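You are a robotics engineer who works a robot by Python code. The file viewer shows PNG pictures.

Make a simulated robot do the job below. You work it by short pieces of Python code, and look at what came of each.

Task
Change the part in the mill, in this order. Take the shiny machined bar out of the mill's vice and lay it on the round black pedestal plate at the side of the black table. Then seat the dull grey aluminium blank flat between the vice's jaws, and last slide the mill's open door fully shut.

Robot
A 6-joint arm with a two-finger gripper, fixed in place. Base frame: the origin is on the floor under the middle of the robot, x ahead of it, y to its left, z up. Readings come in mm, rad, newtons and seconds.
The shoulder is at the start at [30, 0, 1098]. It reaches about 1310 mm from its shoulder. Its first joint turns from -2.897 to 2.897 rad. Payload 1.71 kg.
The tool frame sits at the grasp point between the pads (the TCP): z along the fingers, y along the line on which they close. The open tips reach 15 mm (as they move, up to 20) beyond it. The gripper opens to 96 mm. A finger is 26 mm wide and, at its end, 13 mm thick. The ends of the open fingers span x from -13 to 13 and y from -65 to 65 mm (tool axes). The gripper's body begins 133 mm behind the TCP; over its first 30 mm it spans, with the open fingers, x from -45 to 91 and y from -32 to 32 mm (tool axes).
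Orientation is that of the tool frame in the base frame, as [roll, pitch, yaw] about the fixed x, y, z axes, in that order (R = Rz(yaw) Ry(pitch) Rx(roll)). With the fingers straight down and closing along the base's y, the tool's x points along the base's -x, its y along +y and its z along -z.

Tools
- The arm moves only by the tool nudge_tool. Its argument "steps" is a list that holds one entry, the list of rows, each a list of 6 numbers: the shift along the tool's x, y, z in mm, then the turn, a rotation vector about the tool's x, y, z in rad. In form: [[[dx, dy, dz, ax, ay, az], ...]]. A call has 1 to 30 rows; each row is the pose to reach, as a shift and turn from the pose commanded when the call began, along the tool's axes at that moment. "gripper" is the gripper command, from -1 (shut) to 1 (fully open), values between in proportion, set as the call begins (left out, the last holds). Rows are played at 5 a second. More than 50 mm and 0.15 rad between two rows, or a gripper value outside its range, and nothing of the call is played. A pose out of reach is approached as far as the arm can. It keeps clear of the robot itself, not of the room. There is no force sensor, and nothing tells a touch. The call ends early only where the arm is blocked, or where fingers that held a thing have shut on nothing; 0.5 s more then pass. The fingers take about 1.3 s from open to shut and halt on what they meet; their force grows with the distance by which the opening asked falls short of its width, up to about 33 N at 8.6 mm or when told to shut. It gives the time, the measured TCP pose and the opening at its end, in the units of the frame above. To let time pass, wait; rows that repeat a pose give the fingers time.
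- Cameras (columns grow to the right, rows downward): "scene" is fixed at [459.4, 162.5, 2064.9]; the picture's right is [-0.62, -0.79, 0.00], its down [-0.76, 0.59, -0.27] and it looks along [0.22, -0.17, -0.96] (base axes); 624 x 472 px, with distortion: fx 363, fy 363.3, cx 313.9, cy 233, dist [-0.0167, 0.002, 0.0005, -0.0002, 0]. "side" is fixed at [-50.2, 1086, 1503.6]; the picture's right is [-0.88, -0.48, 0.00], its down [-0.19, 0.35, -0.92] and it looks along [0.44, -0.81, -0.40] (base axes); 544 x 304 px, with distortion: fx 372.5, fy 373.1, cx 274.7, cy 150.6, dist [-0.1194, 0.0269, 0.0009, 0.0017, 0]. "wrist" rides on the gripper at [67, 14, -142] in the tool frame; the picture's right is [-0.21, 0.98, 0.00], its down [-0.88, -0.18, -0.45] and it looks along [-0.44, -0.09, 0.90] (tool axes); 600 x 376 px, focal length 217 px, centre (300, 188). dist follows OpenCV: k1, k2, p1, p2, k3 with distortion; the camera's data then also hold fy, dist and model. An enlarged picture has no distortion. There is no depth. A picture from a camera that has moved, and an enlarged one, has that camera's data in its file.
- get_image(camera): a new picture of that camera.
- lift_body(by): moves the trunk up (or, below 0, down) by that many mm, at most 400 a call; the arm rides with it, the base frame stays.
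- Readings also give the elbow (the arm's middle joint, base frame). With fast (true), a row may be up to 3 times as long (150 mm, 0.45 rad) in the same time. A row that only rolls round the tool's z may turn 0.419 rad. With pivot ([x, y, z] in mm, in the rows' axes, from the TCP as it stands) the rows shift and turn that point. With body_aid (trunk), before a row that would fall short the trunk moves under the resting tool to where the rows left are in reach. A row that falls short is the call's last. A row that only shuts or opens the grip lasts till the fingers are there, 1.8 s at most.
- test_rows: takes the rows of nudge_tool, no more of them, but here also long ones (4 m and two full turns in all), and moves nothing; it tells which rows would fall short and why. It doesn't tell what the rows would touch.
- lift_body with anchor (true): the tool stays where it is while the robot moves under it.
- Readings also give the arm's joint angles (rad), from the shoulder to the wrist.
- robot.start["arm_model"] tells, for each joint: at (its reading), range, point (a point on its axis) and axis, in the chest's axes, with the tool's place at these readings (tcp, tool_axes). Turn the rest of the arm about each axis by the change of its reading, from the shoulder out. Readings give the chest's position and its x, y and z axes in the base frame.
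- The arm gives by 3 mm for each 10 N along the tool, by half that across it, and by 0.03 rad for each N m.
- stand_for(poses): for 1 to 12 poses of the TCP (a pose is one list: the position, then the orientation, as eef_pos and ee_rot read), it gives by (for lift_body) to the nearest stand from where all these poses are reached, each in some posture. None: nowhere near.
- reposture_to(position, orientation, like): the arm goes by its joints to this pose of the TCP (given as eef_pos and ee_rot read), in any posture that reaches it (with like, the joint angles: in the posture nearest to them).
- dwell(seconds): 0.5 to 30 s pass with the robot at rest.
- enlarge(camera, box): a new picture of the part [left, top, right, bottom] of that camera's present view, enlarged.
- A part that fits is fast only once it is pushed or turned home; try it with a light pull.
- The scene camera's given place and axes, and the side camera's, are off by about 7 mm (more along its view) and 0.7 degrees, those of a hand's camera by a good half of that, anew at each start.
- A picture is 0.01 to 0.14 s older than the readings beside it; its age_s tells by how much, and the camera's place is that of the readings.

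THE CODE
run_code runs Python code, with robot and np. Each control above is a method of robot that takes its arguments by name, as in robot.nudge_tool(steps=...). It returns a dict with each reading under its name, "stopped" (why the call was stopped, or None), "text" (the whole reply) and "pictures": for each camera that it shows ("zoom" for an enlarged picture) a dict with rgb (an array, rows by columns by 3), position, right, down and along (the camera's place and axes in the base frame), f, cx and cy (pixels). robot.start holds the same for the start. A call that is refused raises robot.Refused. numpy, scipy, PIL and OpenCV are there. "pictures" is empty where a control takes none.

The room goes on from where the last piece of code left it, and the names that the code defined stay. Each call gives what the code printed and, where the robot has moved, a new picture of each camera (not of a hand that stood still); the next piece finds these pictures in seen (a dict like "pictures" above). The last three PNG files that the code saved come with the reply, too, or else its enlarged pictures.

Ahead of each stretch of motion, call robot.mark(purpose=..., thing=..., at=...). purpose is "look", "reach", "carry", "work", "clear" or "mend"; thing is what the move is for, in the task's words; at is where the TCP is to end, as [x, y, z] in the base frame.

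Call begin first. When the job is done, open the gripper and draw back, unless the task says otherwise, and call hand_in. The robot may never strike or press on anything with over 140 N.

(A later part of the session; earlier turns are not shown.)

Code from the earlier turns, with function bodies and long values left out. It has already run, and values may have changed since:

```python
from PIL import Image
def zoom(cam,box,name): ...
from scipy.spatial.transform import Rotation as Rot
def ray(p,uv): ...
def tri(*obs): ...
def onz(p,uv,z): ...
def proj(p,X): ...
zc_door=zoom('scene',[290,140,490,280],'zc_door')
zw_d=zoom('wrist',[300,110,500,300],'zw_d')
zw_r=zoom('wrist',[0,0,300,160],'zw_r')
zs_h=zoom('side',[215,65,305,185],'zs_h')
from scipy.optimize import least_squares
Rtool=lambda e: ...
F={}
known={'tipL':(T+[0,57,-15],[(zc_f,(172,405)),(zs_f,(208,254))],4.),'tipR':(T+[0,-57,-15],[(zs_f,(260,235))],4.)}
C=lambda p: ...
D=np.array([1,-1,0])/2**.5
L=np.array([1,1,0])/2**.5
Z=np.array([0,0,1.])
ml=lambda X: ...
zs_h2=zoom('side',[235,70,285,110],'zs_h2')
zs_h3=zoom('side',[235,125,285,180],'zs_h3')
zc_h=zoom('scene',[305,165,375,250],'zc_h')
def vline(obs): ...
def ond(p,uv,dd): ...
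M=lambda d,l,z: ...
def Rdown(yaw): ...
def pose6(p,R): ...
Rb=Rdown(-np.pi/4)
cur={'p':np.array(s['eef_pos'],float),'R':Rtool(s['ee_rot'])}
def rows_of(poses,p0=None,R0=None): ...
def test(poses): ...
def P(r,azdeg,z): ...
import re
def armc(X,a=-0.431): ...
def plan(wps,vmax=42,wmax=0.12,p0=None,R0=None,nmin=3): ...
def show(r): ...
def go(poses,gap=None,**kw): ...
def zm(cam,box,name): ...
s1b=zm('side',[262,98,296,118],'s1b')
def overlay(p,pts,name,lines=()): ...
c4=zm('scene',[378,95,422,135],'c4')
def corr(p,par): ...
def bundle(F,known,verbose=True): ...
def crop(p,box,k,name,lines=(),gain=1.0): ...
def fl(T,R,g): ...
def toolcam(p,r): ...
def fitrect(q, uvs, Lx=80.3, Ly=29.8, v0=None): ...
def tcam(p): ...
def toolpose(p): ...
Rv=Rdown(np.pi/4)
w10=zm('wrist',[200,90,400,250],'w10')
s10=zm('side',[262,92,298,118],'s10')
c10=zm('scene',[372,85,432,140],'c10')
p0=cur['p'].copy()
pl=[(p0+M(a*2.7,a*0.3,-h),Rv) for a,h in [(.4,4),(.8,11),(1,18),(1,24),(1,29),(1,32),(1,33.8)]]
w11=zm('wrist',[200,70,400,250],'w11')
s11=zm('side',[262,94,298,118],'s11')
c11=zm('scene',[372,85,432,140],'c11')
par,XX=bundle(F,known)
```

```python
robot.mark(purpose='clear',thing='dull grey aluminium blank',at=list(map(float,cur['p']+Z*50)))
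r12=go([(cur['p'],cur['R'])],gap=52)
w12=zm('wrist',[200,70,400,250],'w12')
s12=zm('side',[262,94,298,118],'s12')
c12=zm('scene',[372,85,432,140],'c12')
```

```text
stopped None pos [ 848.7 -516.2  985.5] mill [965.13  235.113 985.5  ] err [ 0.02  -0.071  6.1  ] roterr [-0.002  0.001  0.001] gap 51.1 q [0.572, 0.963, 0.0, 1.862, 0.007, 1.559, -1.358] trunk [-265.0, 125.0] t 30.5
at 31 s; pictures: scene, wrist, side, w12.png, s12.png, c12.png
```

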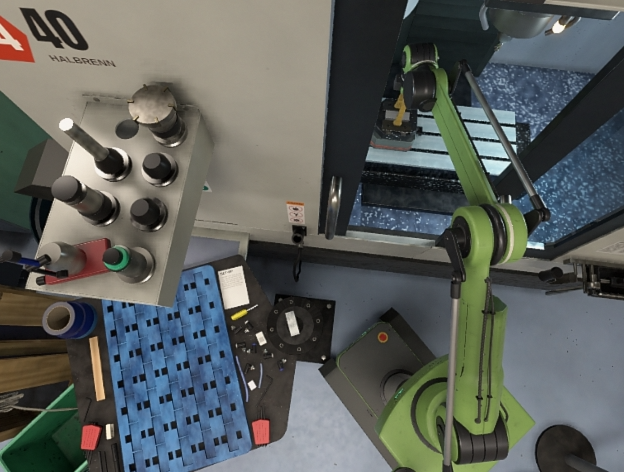

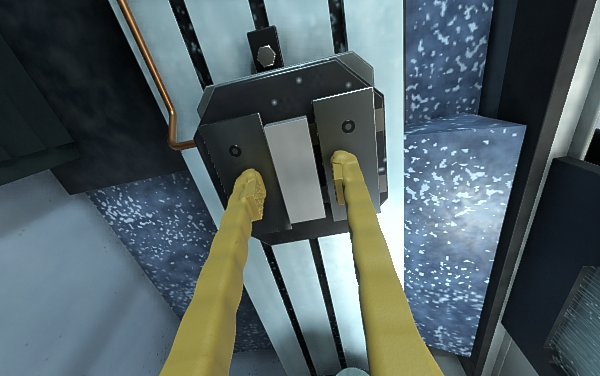

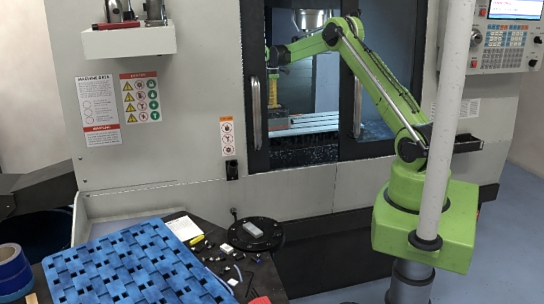

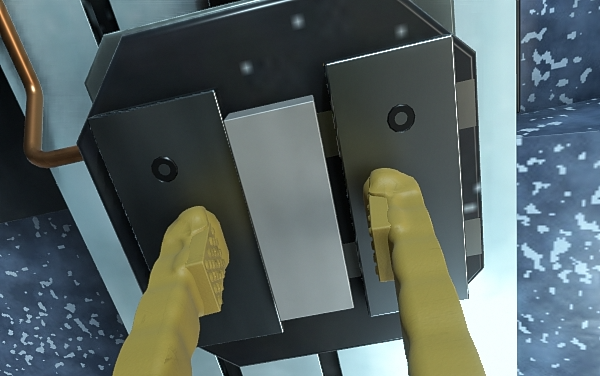

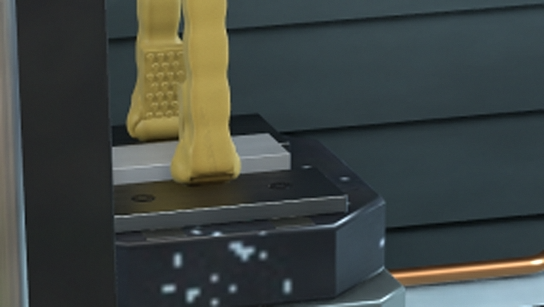

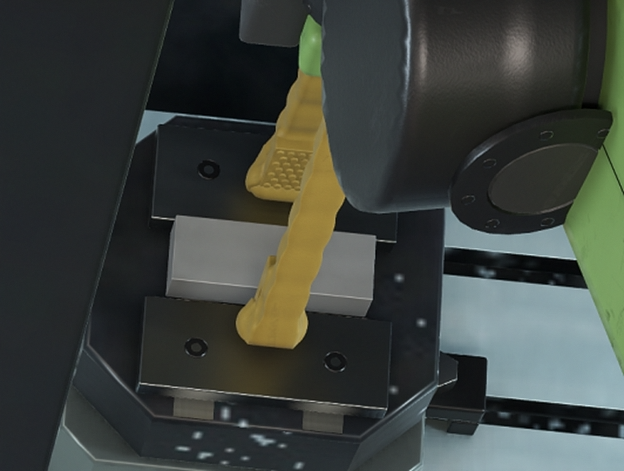

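```python
def Rh(tiltdeg,yawdeg=0):
    return Rot.from_euler('z',np.radians(yawdeg)).as_matrix()@Rot.from_rotvec(-L*np.radians(tiltdeg)).as_matrix()@Rb
print(Rh(35).T@np.stack([D,L,Z],1))
for tilt in (30,35,40,45):
  for yw in (0,-12):
    out=[]
    for z in (980,1000,1020,1040,1060):
        R=Rh(tilt,yw)
        t=test([(M(950,234,1030),Rv),(M(620,226,1030),Rdown(-.3)),(M(450,265,1025),Rb),(M(450,422,z+30),R),(M(524,422,z),R),(M(524,260,z),R),(M(524,95,z),R)])
        m=re.search(r'\(row (\d): (.*?); short by ([\d.]+)',t)
        out.append((z,m.group(1),m.group(2)[:14],m.group(3)) if m else (z,'ok'))
    print(tilt,yw,out)
```

```text
[[-0.819  0.    -0.574]
 [ 0.     1.     0.   ]
 [ 0.574 -0.    -0.819]]
30 0 [(980, 'ok'), (1000, 'ok'), (1020, 'ok'), (1040, '7', 'the arm would ', '122.0'), (1060, '7', 'the arm would ', '160.0')]
30 -12 [(980, 'ok'), (1000, 'ok'), (1020, 'ok'), (1040, '7', 'the arm would ', '80.0'), (1060, '7', 'the arm would ', '134.0')]
35 0 [(980, 'ok'), (1000, 'ok'), (1020, '7', 'the arm would ', '4.0'), (1040, '7', 'the arm would ', '134.0'), (1060, '7', 'the arm would ', '154.0')]
35 -12 [(980, 'ok'), (1000, 'ok'), (1020, 'ok'), (1040, '7', 'the arm would ', '92.0'), (1060, '7', 'the arm would ', '124.0')]
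40 0 [(980, 'ok'), (1000, 'ok'), (1020, '7', 'the arm would ', '23.0'), (1040, '7', 'the arm would ', '128.0'), (1060, '7', 'the arm would ', '145.0')]
40 -12 [(980, 'ok'), (1000, 'ok'), (1020, 'ok'), (1040, '7', 'the arm would ', '80.0'), (1060, '7', 'the arm would ', '112.0')]
45 0 [(980, 'ok'), (1000, 'ok'), (1020, 'ok'), (1040, '7', 'the arm would ', '114.0'), (1060, '7', 'the arm would ', '136.0')]
45 -12 [(980, 'ok'), (1000, 'ok'), (1020, 'ok'), (1040, '7', 'the arm would ', '64.0'), (1060, '7', 'the arm would ', '99.0')]
at 31 s; pictures: scene, wrist, side
```

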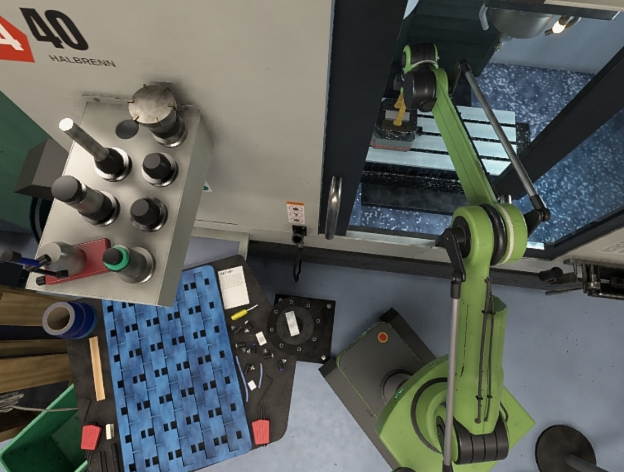

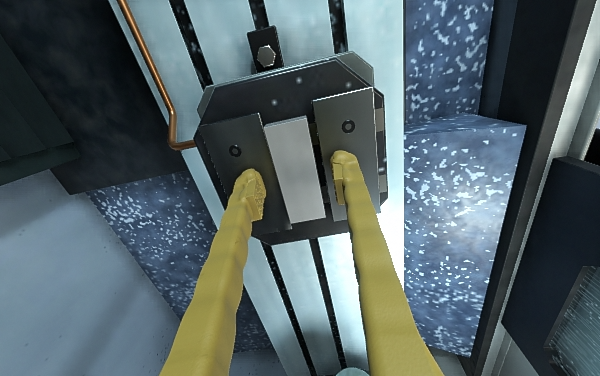

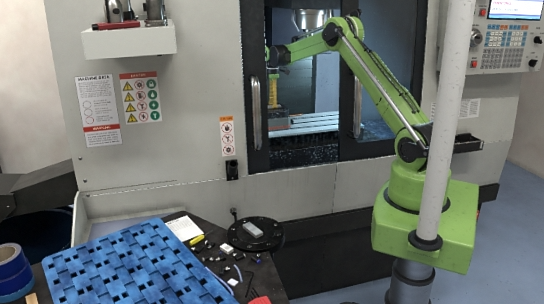

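```python
for tilt in (40,45,50,55,60):
    out=[]
    for z in (975,990,1005):
      for dz in (0,-20):
        R=Rh(tilt)
        t=test([(M(950,234,1030),Rv),(M(620,226,1030),Rdown(-.3)),(M(450,265,1025),Rb),(M(450,422,z+30),R),(M(524,422,z),R),(M(524,260,z),R),(M(524,95,z),R),(M(450,105,z+dz),R)])
        m=re.search(r'\(row (\d): (.*?); short by ([\d.]+)',t)
        out.append((z,dz,m.group(1),m.group(2)[:34],m.group(3)) if m else (z,dz,'ok'))
    print(tilt,out)
```

```text
40 [(975, 0, 'ok'), (975, -20, 'ok'), (990, 0, '8', "the arm would meet the robot's bod", '25.0'), (990, -20, 'ok'), (1005, 0, '8', "the arm would meet the robot's bod", '52.0'), (1005, -20, '8', "the arm would meet the robot's bod", '32.0')]
45 [(975, 0, 'ok'), (975, -20, '8', 'joint 3 at its end (1 is at the sh', '17.0'), (990, 0, '8', "the arm would meet the robot's bod", '11.0'), (990, -20, 'ok'), (1005, 0, '8', "the arm would meet the robot's bod", '42.0'), (1005, -20, 'ok')]
50 [(975, 0, '8', 'joint 3 at its end (1 is at the sh', '26.0'), (975, -20, '8', 'joint 3 at its end (1 is at the sh', '59.0'), (990, 0, 'ok'), (990, -20, '8', 'joint 3 at its end (1 is at the sh', '28.0'), (1005, 0, '8', "the arm would meet the robot's bod", '22.0'), (1005, -20, 'ok')]
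55 [(975, 0, '7', 'joint 3 at its end (1 is at the sh', '116.0'), (975, -20, '7', 'joint 3 at its end (1 is at the sh', '116.0'), (990, 0, '8', 'joint 3 at its end (1 is at the sh', '63.0'), (990, -20, '8', 'joint 3 at its end (1 is at the sh', '75.0'), (1005, 0, 'ok'), (1005, -20, '8', 'joint 3 at its end (1 is at the sh', '39.0')]
60 [(975, 0, '6', 'joint 3 at its end (1 is at the sh', '41.0'), (975, -20, '6', 'joint 3 at its end (1 is at the sh', '41.0'), (990, 0, '7', 'joint 3 at its end (1 is at the sh', '154.0'), (990, -20, '7', 'joint 3 at its end (1 is at the sh', '154.0'), (1005, 0, '7', 'joint 3 at its end (1 is at the sh', '41.0'), (1005, -20, '7', 'joint 3 at its end (1 is at the sh', '41.0')]
at 31 s; pictures: scene, wrist, side
```

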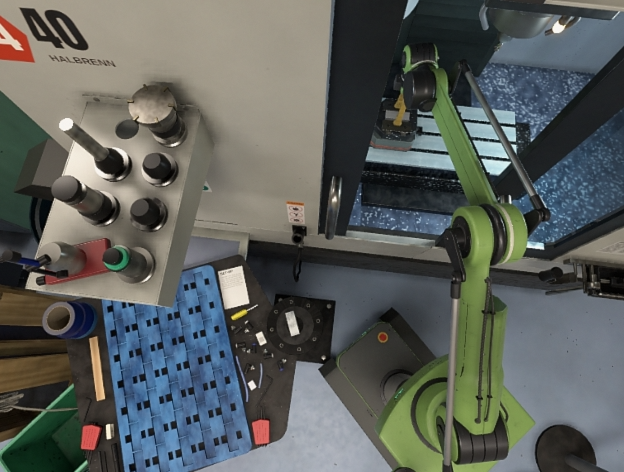

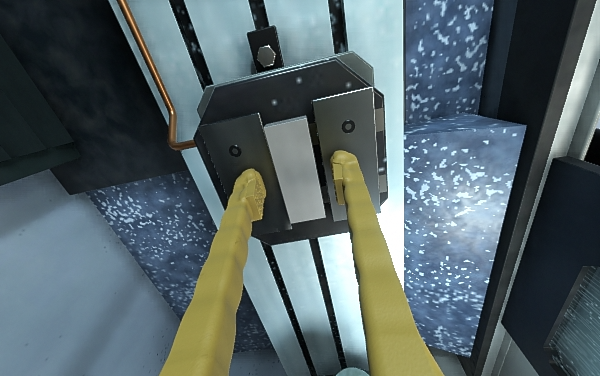

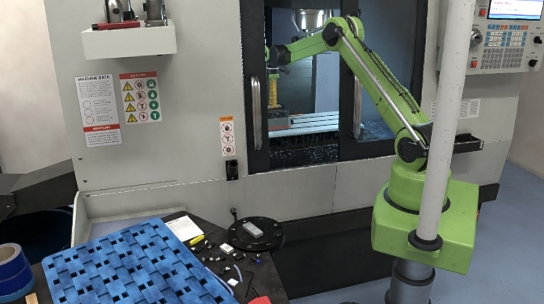

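```python
RH=Rh(42)
wp=[(cur['p']+Z*28,Rv),(M(930,232,1030),Rdown(.7)),(M(620,226,1030),Rdown(-.35)),(M(490,245,1018),Rh(4,6)),(M(435,335,1005),Rh(23)),(M(455,422,1000),RH)]
pl=plan(wp,vmax=45,wmax=.135);t=test(pl);print(len(pl),t)
for p,R in pl: print(ml(p).round(),ml(p-252*R[:,2]).round(),ml(p+R@[95,14,-140]).round())
assert len(pl)<=30 and 'every row' in t
robot.mark(purpose='reach',thing="handle of the mill's open door",at=list(map(float,M(525,422,988))))
r13=go(pl,gap=64)
w13=zm('wrist',[150,30,450,330],'w13')
s13=zm('side',[215,90,305,175],'s13')
c13=zm('scene',[378,95,422,135],'c13')
```

```text
21 every row is in reach
[965. 235. 997.] [ 965.  235. 1249.] [ 951.  140. 1137.]
[ 950.  234. 1024.] [ 950.  234. 1276.] [ 932.  139. 1164.]
[ 908.  231. 1030.] [ 908.  231. 1282.] [ 880.  139. 1170.]
[ 867.  230. 1030.] [ 867.  230. 1282.] [ 828.  142. 1170.]
[ 830.  229. 1030.] [ 830.  229. 1282.] [ 780.  147. 1170.]
[ 795.  228. 1030.] [ 795.  228. 1282.] [ 735.  153. 1170.]
[ 760.  227. 1030.] [ 760.  227. 1282.] [ 691.  161. 1170.]
[ 725.  227. 1030.] [ 725.  227. 1282.] [ 648.  170. 1170.]
[ 688.  226. 1030.] [ 688.  226. 1282.] [ 604.  180. 1170.]
[ 649.  226. 1030.] [ 649.  226. 1282.] [ 560.  191. 1170.]
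[ 607.  226. 1030.] [ 606.  226. 1282.] [ 513.  202. 1170.]
[ 564.  230. 1027.] [ 561.  229. 1279.] [ 467.  216. 1166.]
[ 522.  236. 1022.] [ 512.  235. 1274.] [ 421.  233. 1159.]
[ 482.  249. 1017.] [ 460.  248. 1268.] [ 374.  254. 1148.]
[ 455.  279. 1011.] [ 407.  277. 1259.] [ 335.  288. 1130.]
[ 440.  310. 1007.] [ 364.  309. 1248.] [ 307.  322. 1112.]
[ 435.  341. 1005.] [ 332.  341. 1234.] [ 291.  355. 1093.]
[ 437.  371. 1002.] [ 308.  372. 1219.] [ 284.  387. 1074.]
[ 443.  399. 1001.] [ 292.  399. 1203.] [ 283.  414. 1056.]
[ 451.  415. 1000.] [ 287.  416. 1192.] [ 288.  430. 1045.]
[ 455.  422. 1000.] [ 286.  422. 1187.] [ 291.  436. 1040.]
stopped None pos [ 620.4  -22.  1000. ] mill [ 454.245  423.133 1000.   ] err [0.267 1.335 0.   ] roterr [ 0.002  0.002 -0.003] gap 64.3 q [-0.211, 0.229, 0.0, 2.571, -0.651, 1.189, 1.131] trunk [-265.0, 125.0] t 35.2
at 35 s; pictures: scene, wrist, side, w13.png, s13.png, c13.png
```

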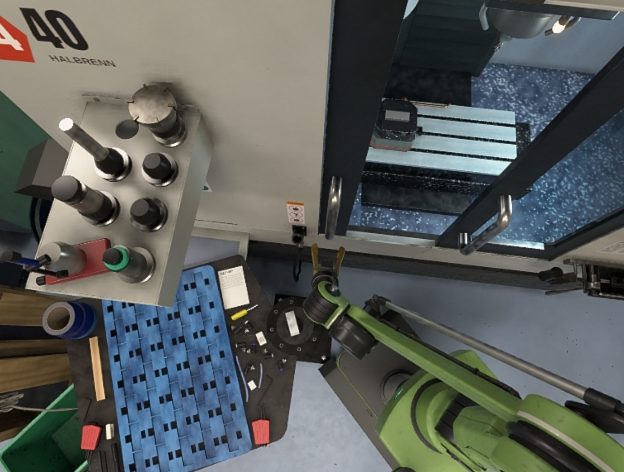

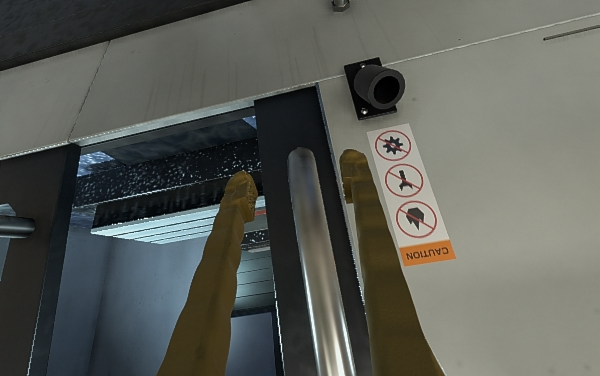

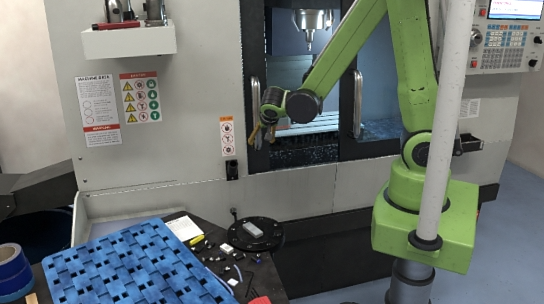

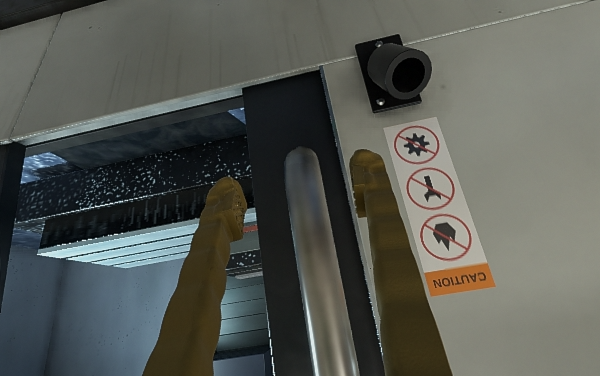

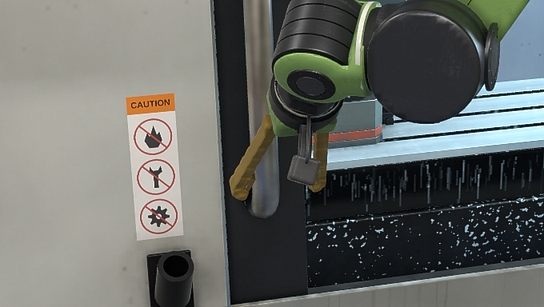

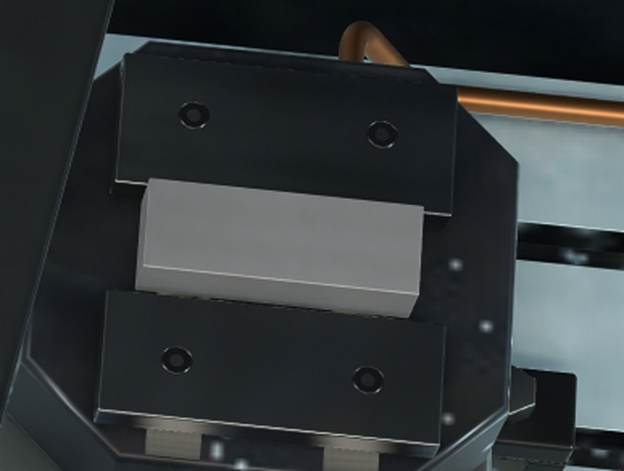

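```python
X,e=vline([(C(zs_h2),(241,200)),(C(zs_h2),(246,300)),(C(zs_h3),(259,50)),(C(zc_h),(273,250)),(C(zc_h),(255,380)),(C(zw_d),(350,160)),(C(w13),(303,180)),(C(w13),(335,370))]);print('handle',ml(X),e)
X,e=tri((C(zc_h),(343,394)),(C(zs_h3),(327,260)),(C(w13),(242,88)));print('doorL bot',ml(X),e)
X,e=tri((C(zc_h),(188,387)),(C(zs_h3),(203,278)),(C(w13),(323,65)));print('wall bot',ml(X),e)
X,e=tri((C(zc_door),(441,350)),(C(zs_h),(469,251)),(C(w13),(9,140)));print('seam',ml(X),e)
X,e=vline([(C(w13),(246,130)),(C(w13),(272,350)),(C(zs_h2),(321,20)),(C(zs_h2),(329,290)),(C(zc_h),(446,5)),(C(zc_h),(343,390)),(C(zw_d),(185,53))]);print('door edge',ml(X),e)
for dd in (570,580,590,600):
    print(dd,[ml(ond(C(p),uv,dd))[1].round(1) for p,uv in [(w13,(246,130)),(w13,(272,350)),(zs_h2,(321,20)),(zs_h2,(329,290)),(zc_h,(446,5)),(zc_h,(343,390))]])
WF=seen['wrist'];WF['cam']='wrist'
w13b=zm('wrist',[0,120,160,376],'w13b')
c13b=zm('scene',[420,170,540,270],'c13b')
```

```text
handle [526.872 423.893   0.   ] [-1.674 -0.36   2.029 -0.626  1.366 -0.003 -0.039 -0.696]
doorL bot [559.833 364.919 805.825] [2.0, 0.2, 2.1]
wall bot [551.033 463.686 809.461] [0.8, 1.1, 1.8]
seam [556.118  54.962 805.955] [0.2, 0.2, 0.1]
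door edge [560.309 370.99    0.   ] [ 3.208 -3.266 -3.641 -1.184 -2.273  7.161 -0.049]
570 [np.float64(364.7), np.float64(371.7), np.float64(372.2), np.float64(369.7), np.float64(371.4), np.float64(361.5)]
580 [np.float64(361.8), np.float64(369.0), np.float64(369.6), np.float64(367.0), np.float64(369.5), np.float64(359.3)]
590 [np.float64(358.8), np.float64(366.3), np.float64(367.0), np.float64(364.4), np.float64(367.5), np.float64(357.1)]
600 [np.float64(355.8), np.float64(363.6), np.float64(364.3), np.float64(361.7), np.float64(365.6), np.float64(354.9)]
at 35 s; pictures: w13b.png, c13b.png
```

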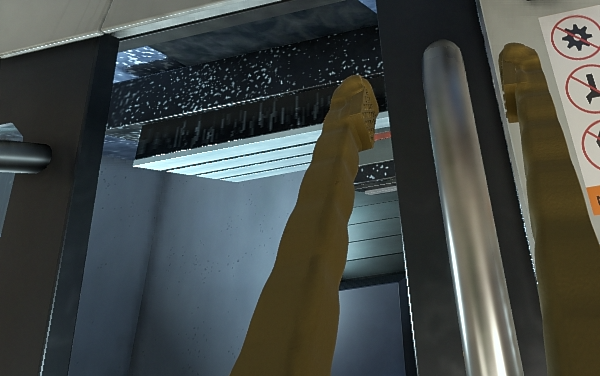

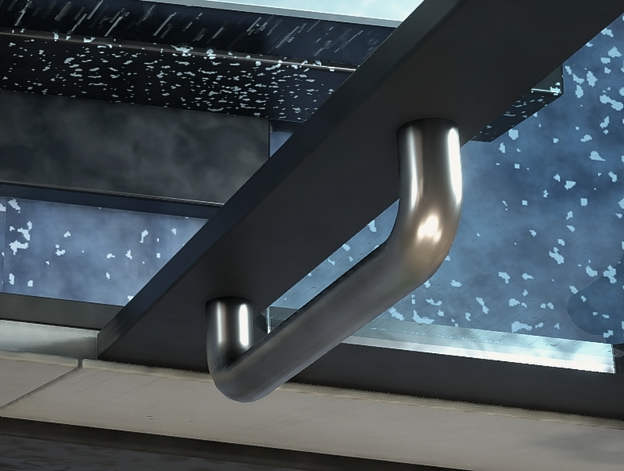

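```python
def line3(obs,x0):
    rs=[ray(C(p),uv) for p,uv in obs]
    def f(v):
        a=M(v[0],v[1],990);b=D*v[2]+L*v[3]+Z;out=[]
        for o,d in rs:
            n=np.cross(b,d);out.append((a-o)@n/np.linalg.norm(n))
        return np.r_[out,v[3]*100]
    o=least_squares(f,np.r_[x0,0,0]);return o.x,o.fun
print('handle',line3([(zs_h2,(241,200)),(zs_h2,(246,300)),(zs_h3,(259,50)),(zc_h,(273,250)),(zc_h,(255,380)),(zw_d,(350,160)),(w13,(303,180)),(w13,(335,370)),(w13b,(449,100)),(w13b,(492,370))],[527,423]))
print('edgeL',line3([(w13,(246,130)),(w13,(272,350)),(zs_h2,(321,20)),(zs_h2,(329,290)),(zs_h3,(327,250)),(zc_h,(446,5)),(zc_h,(343,390)),(zw_d,(185,53))],[570,365]))
print('wall',line3([(w13,(323,66)),(w13,(360,250)),(zs_h2,(141,20)),(zs_h2,(152,290)),(zs_h3,(203,270)),(zc_h,(212,5)),(zc_h,(188,385))],[570,460]))
print('edgeR',line3([(w13b,(103,40)),(w13b,(45,370)),(c13b,(100,358)),(c13b,(462,0)),(zw_r,(463,125)),(zw_r,(0,143)),(zs_h,(471,245)),(zs_h,(479,10))],[570,50]))
print('handleR',line3([(c13b,(270,362)),(c13b,(385,279)),(zs_h,(523,60)),(zs_h,(519,160))],[527,0]))
```

```text
handle (array([514.935, 424.661,   0.093,  -0.001]), array([-0.442, -0.151,  0.226,  0.19 ,  1.373, -0.093, -0.361, -0.143, -1.197,  0.514, -0.072]))
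edgeL (array([580.325, 364.462,   0.126,  -0.005]), array([-1.205, -1.57 ,  1.203, -0.028,  0.209,  0.144,  1.327, -0.191, -0.538]))
wall (array([562.204, 462.933,   0.08 ,  -0.002]), array([-1.4  ,  1.911,  0.638, -0.736,  0.088, -0.909,  0.407, -0.174]))
edgeR (array([578.849,  45.702,   0.086,  -0.001]), array([-3.093, -3.602,  4.631,  0.977,  1.755,  1.963, -2.253, -0.58 , -0.092]))
handleR (array([512.301,  -1.296,   0.08 ,   0.003]), array([-0.272,  0.27 , -0.392,  0.393,  0.298]))
at 35 s; pictures: none, as the robot has not moved
```

```python
pl=plan([(M(517,423.6,988),RH)],vmax=22);print(len(pl),test(pl+[(M(517,260,988),RH),(M(516,95,988),RH)]))
r14=go(pl)
w14=zm('wrist',[150,30,450,330],'w14')
r15=go([(cur['p'],cur['R'])],gap=0)
s15=zm('side',[225,105,305,175],'s15')
c15=zm('scene',[300,190,375,270],'c15')
```

```text
5 every row is in reach
stopped None pos [665.  -65.8 987.8] mill [516.754 423.698 987.8  ] err [-0.105  0.244 -0.2  ] roterr [ 0.001 -0.002  0.003] gap 64.3 q [-0.106, 0.311, 0.0, 2.574, -0.616, 1.122, 1.04] trunk [-265.0, 125.0] t 36.7
stopped None pos [664.7 -65.8 989.3] mill [516.542 423.486 989.3  ] err [-0.405  0.244  1.3  ] roterr [0.    0.004 0.   ] gap 28.1 q [-0.105, 0.307, 0.0, 2.571, -0.613, 1.126, 1.037] trunk [-265.0, 125.0] t 37.8
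at 38 s; pictures: scene, wrist, side, w14.png, s15.png, c15.png
```

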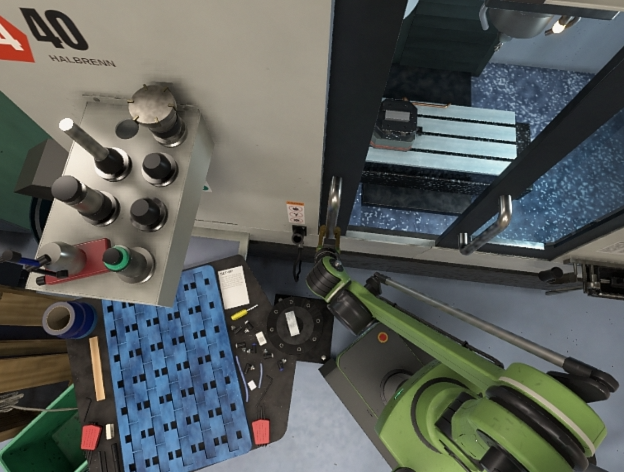

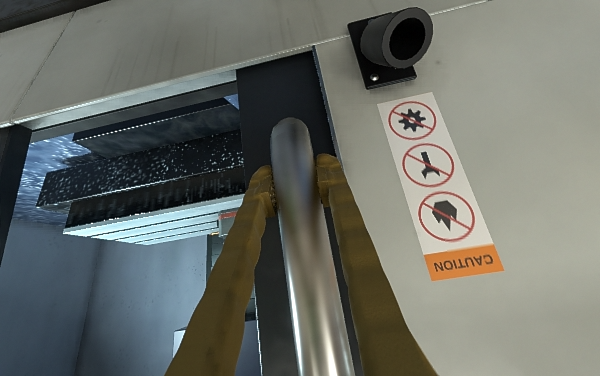

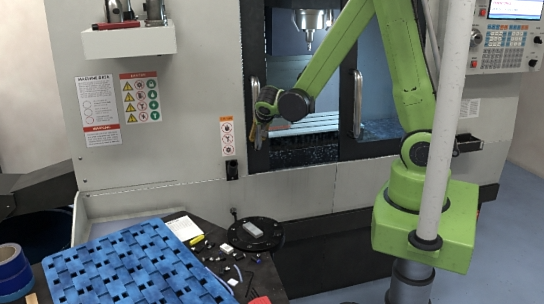

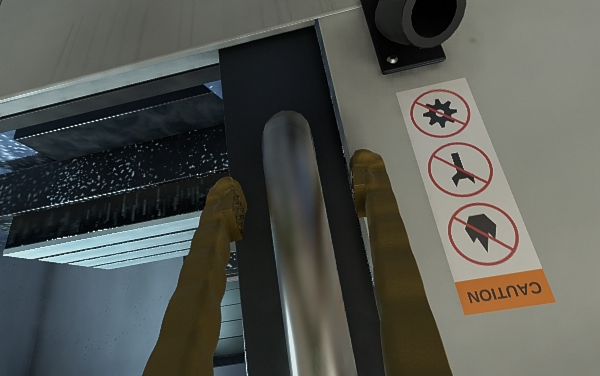

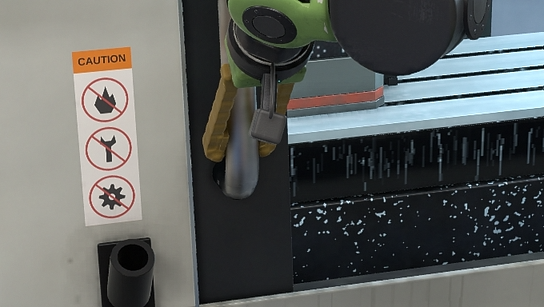

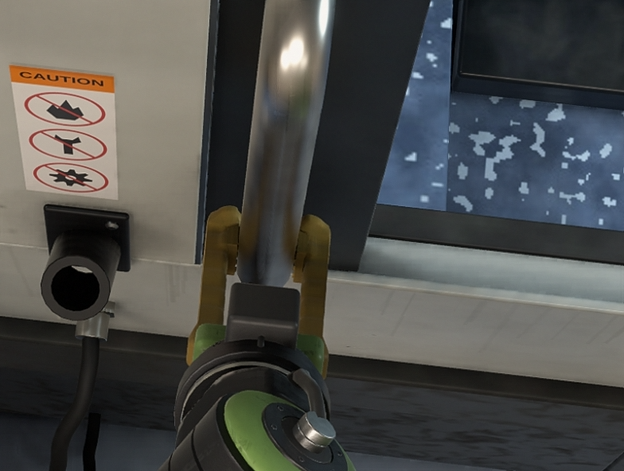

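```python
robot.mark(purpose='work',thing="mill's open door",at=list(map(float,M(516,108,988))))
pl=plan([(M(516,122,988),RH)],vmax=22);print(len(pl),test(pl))
r16=go(pl)
w16=zm('wrist',[130,20,370,200],'w16')
s16=zm('side',[300,110,390,175],'s16')
c16=zm('scene',[400,170,520,270],'c16')
```

```text
16 every row is in reach
stopped None pos [ 453.2 -277.1  989.2] mill [516.4   124.522 989.2  ] err [2.066 1.5   1.2  ] roterr [ 0.    -0.005  0.013] gap 28.1 q [0.511, 0.049, 0.0, 2.691, -0.223, 0.85, 0.353] trunk [-265.0, 125.0] t 41.4
at 41 s; pictures: scene, wrist, side, w16.png, s16.png, c16.png
```

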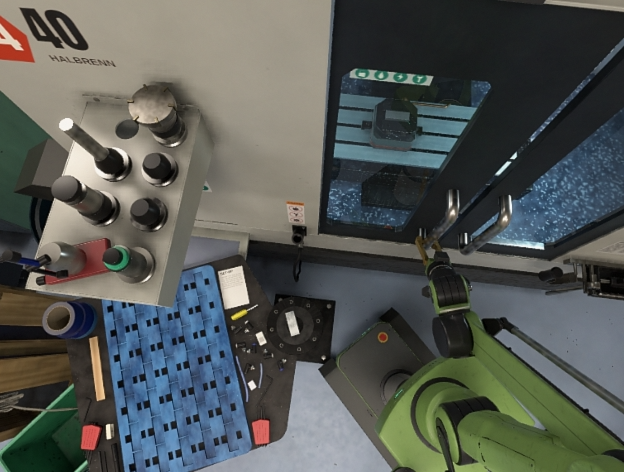

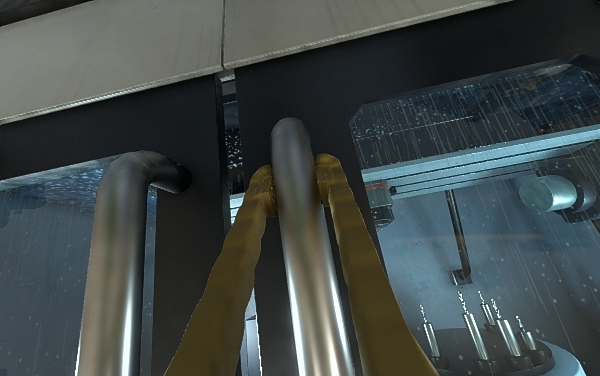

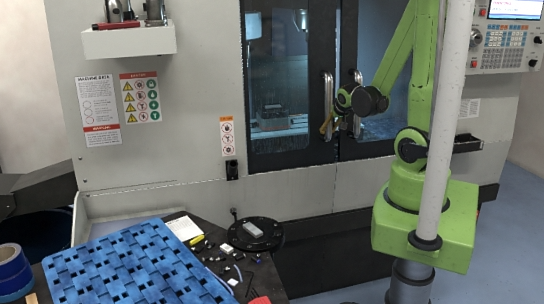

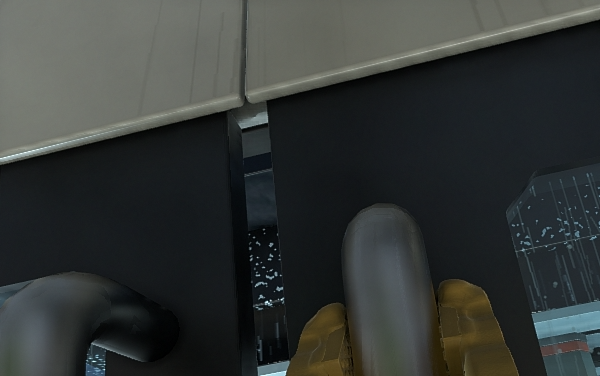

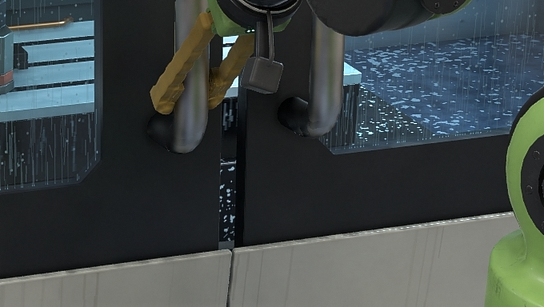

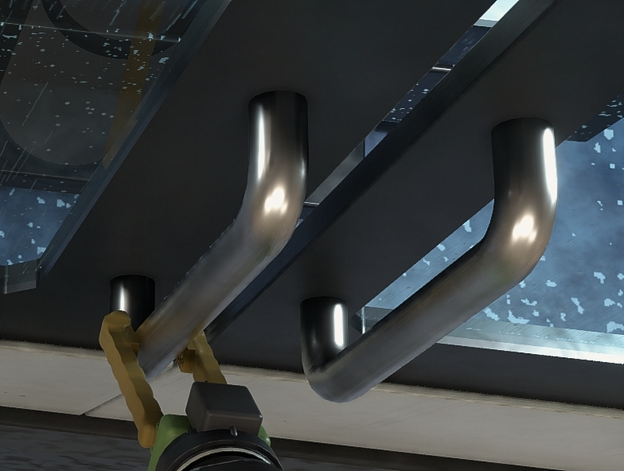

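```python
def ondoor(p,uv):
    o,d=ray(C(p),uv);n=D-Z*0.0875;return o+d*((M(581,0,990)-o)@n)/(d@n)
for p,a,b in [(w16,(267,101),(227,112)),(w16,(285,300),(237,310)),(s16,(218,248),(243,244)),(s16,(221,150),(246,150))]:
    A,B=ml(ondoor(p,a)),ml(ondoor(p,b));print(A,B,A[1]-B[1])
print(ml(ond(C(w16),(245,103),556)))
```

```text
[564.353  65.672 799.745] [564.443  40.749 800.776] 24.923863050642538
[575.574  65.935 927.984] [575.585  40.261 928.117] 25.673952584007502
[564.896  66.427 805.949] [564.962  40.529 806.705] 25.898009319345924
[573.386  65.826 902.981] [573.14   40.285 900.167] 25.541258438540375
[556.     55.996 808.304]
at 41 s; pictures: none, as the robot has not moved
```

```python
p0=cur['p'].copy()
r17=go([(p0-L*h,RH) for h in (4,9,14,17)])
lag=(np.array(r17['eef_pos'])-cur['p'])@L;print('lag',lag)
if lag<4.5 and r17['finger_gap']<30:
    p0=cur['p'].copy()
    r17=go([(p0-L*h,RH) for h in (3.5,7,9.5,11.5)])
    lag=(np.array(r17['eef_pos'])-cur['p'])@L;print('lag',lag)
w17=zm('wrist',[130,20,370,200],'w17')
s17=zm('side',[300,110,390,175],'s17')
c17=zm('scene',[400,170,520,270],'c17')
```

```text
stopped None pos [ 441.  -288.7  990. ] mill [515.976 107.692 990.   ] err [1.887 1.921 2.   ] roterr [-0.002 -0.004  0.005] gap 28.1 q [0.559, 0.044, 0.0, 2.693, -0.188, 0.843, 0.297] trunk [-265.0, 125.0] t 42.6
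lag 2.692362774711152
stopped None pos [ 439.9 -291.7  988.3] mill [517.319 104.793 988.3  ] err [8.918 7.053 0.3  ] roterr [-0.002 -0.003  0.004] gap 28.1 q [0.574, 0.04, 0.0, 2.693, -0.173, 0.84, 0.276] trunk [-265.0, 125.0] t 43.5
lag 11.293224971846303
at 44 s; pictures: scene, wrist, side, w17.png, s17.png, c17.png
```

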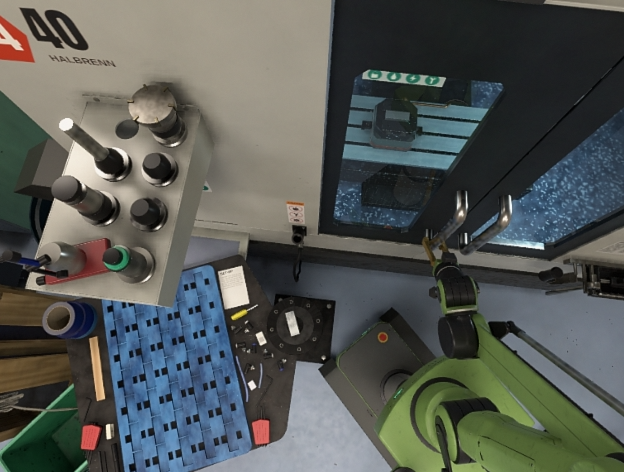

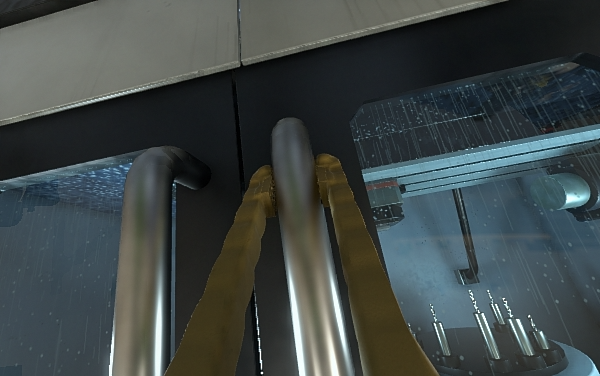

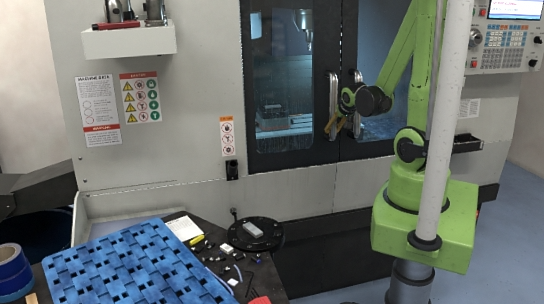

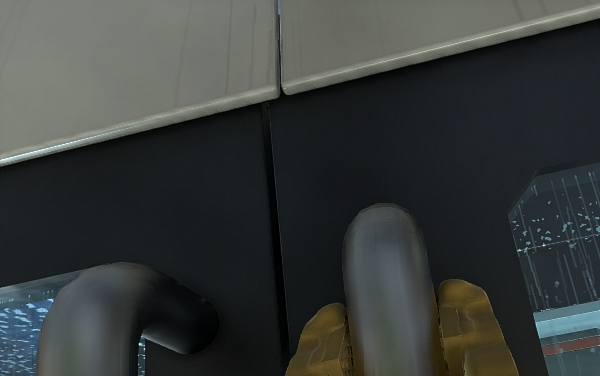

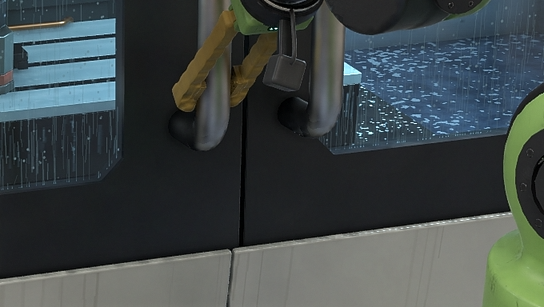

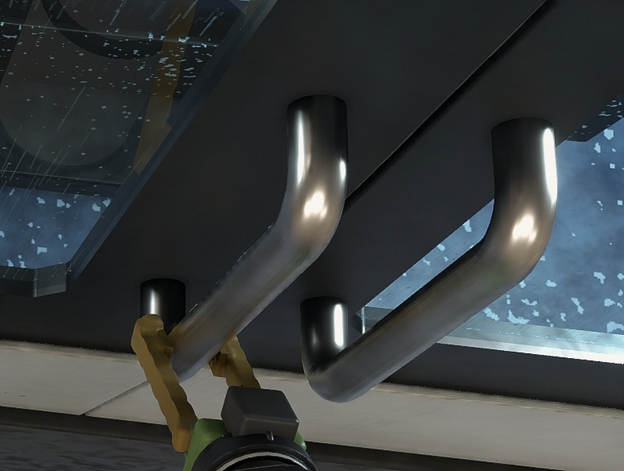

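```python
for p,a,b in [(w17,(269,102),(261,104)),(w17,(286,300),(276,300))]:
    A,B=ml(ondoor(p,a)),ml(ondoor(p,b));print(A,B,A[1]-B[1])
zp=zm('side',[470,0,544,50],'zp')
wg=zm('wrist',[195,50,285,130],'wg')
Image.fromarray(np.clip(wg['rgb']*3.,0,255).astype('uint8')).save('wg.png')
zs=zm('side',[225,0,425,180],'zs')
```

```text
[564.399  46.481 800.274] [564.402  41.49  800.304] 4.990862784492883
[575.613  46.369 928.429] [575.514  41.092 927.302] 5.277088136235697
at 44 s; pictures: zp.png, wg.png, zs.png
```

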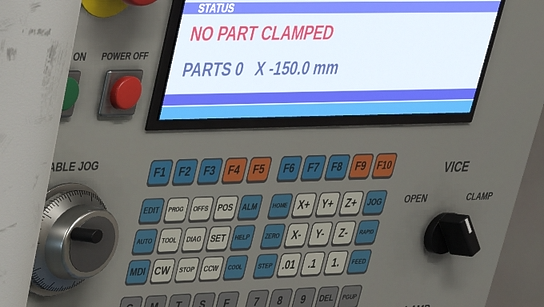

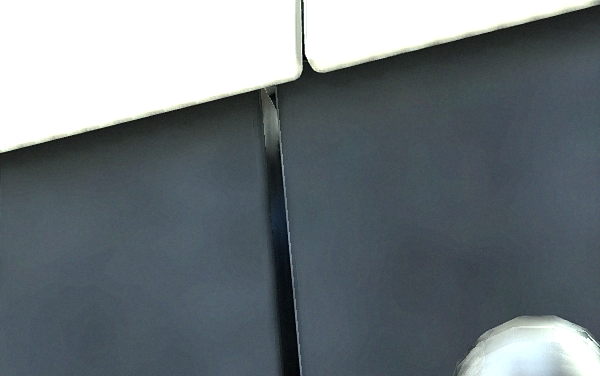

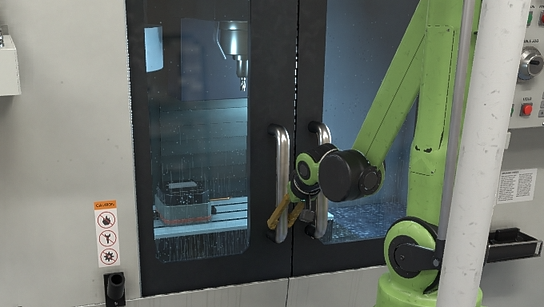

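```python
p0=cur['p'].copy()
rel=[(p0+L*h,RH) for h in (4,7.5,8.5,10)]
end=M(415,125,950)
back=plan([(M(470,106,968),Rh(33)),(end,Rh(20))],vmax=30,p0=rel[-1][0],R0=RH)
t=test(rel+back);print(len(back),t)
assert 'every row' in t
robot.mark(purpose='clear',thing="mill's door handle",at=list(map(float,end)))
r18=go(rel+back,gap=96)
f1=zm('side',[470,0,544,50],'f1')
f2=zm('scene',[400,170,520,270],'f2')
f3=zm('scene',[378,95,422,135],'f3')
```

```text
6 every row is in reach
stopped None pos [ 380.9 -205.5  950.6] mill [414.647 124.027 950.6  ] err [-0.938 -0.439  0.6  ] roterr [ 0.     0.001 -0.   ] gap 95.7 q [0.489, -0.028, 0.0, 2.641, -0.099, 1.223, 0.316] trunk [-265.0, 125.0] t 46.4
at 46 s; pictures: scene, wrist, side, f1.png, f2.png, f3.png
```

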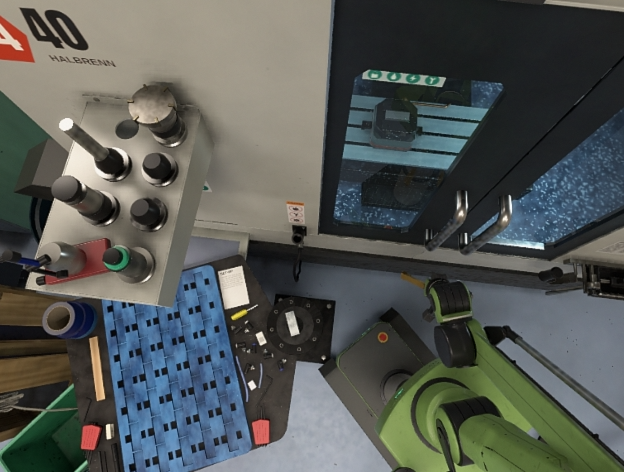

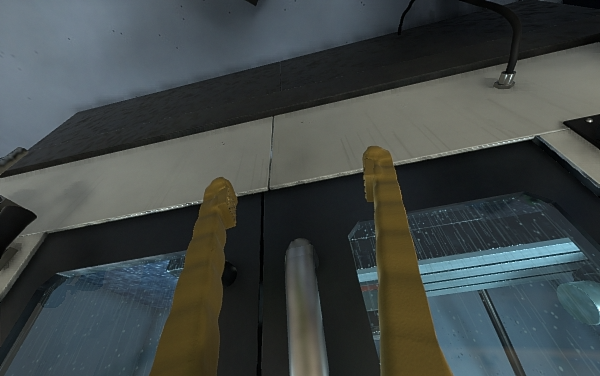

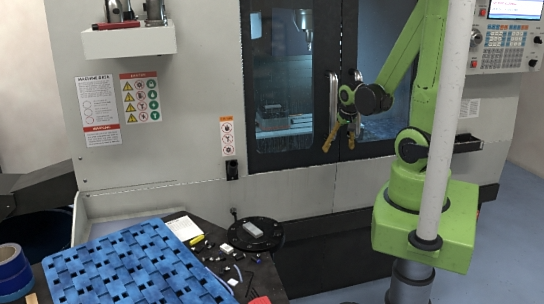

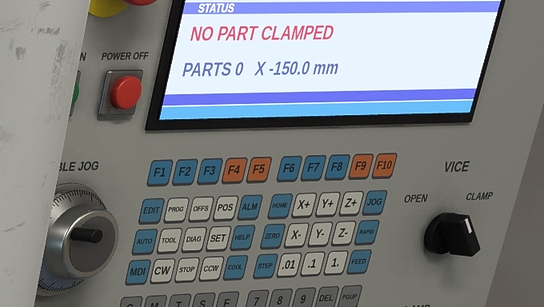

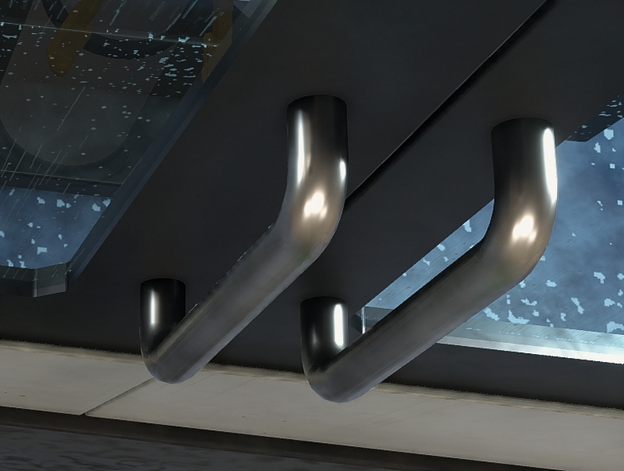

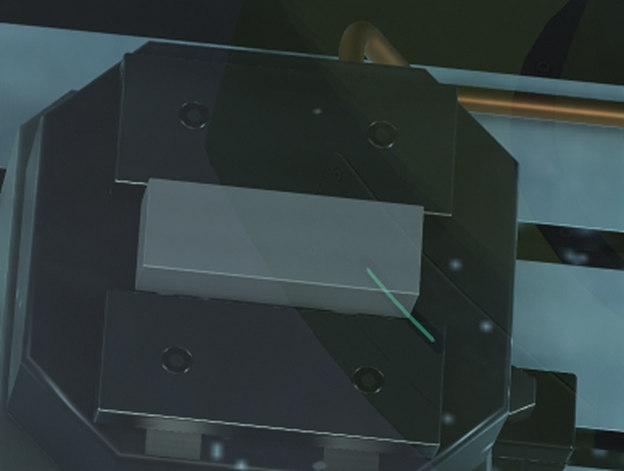

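Request:
hand_in()

```text
Handed in.
```

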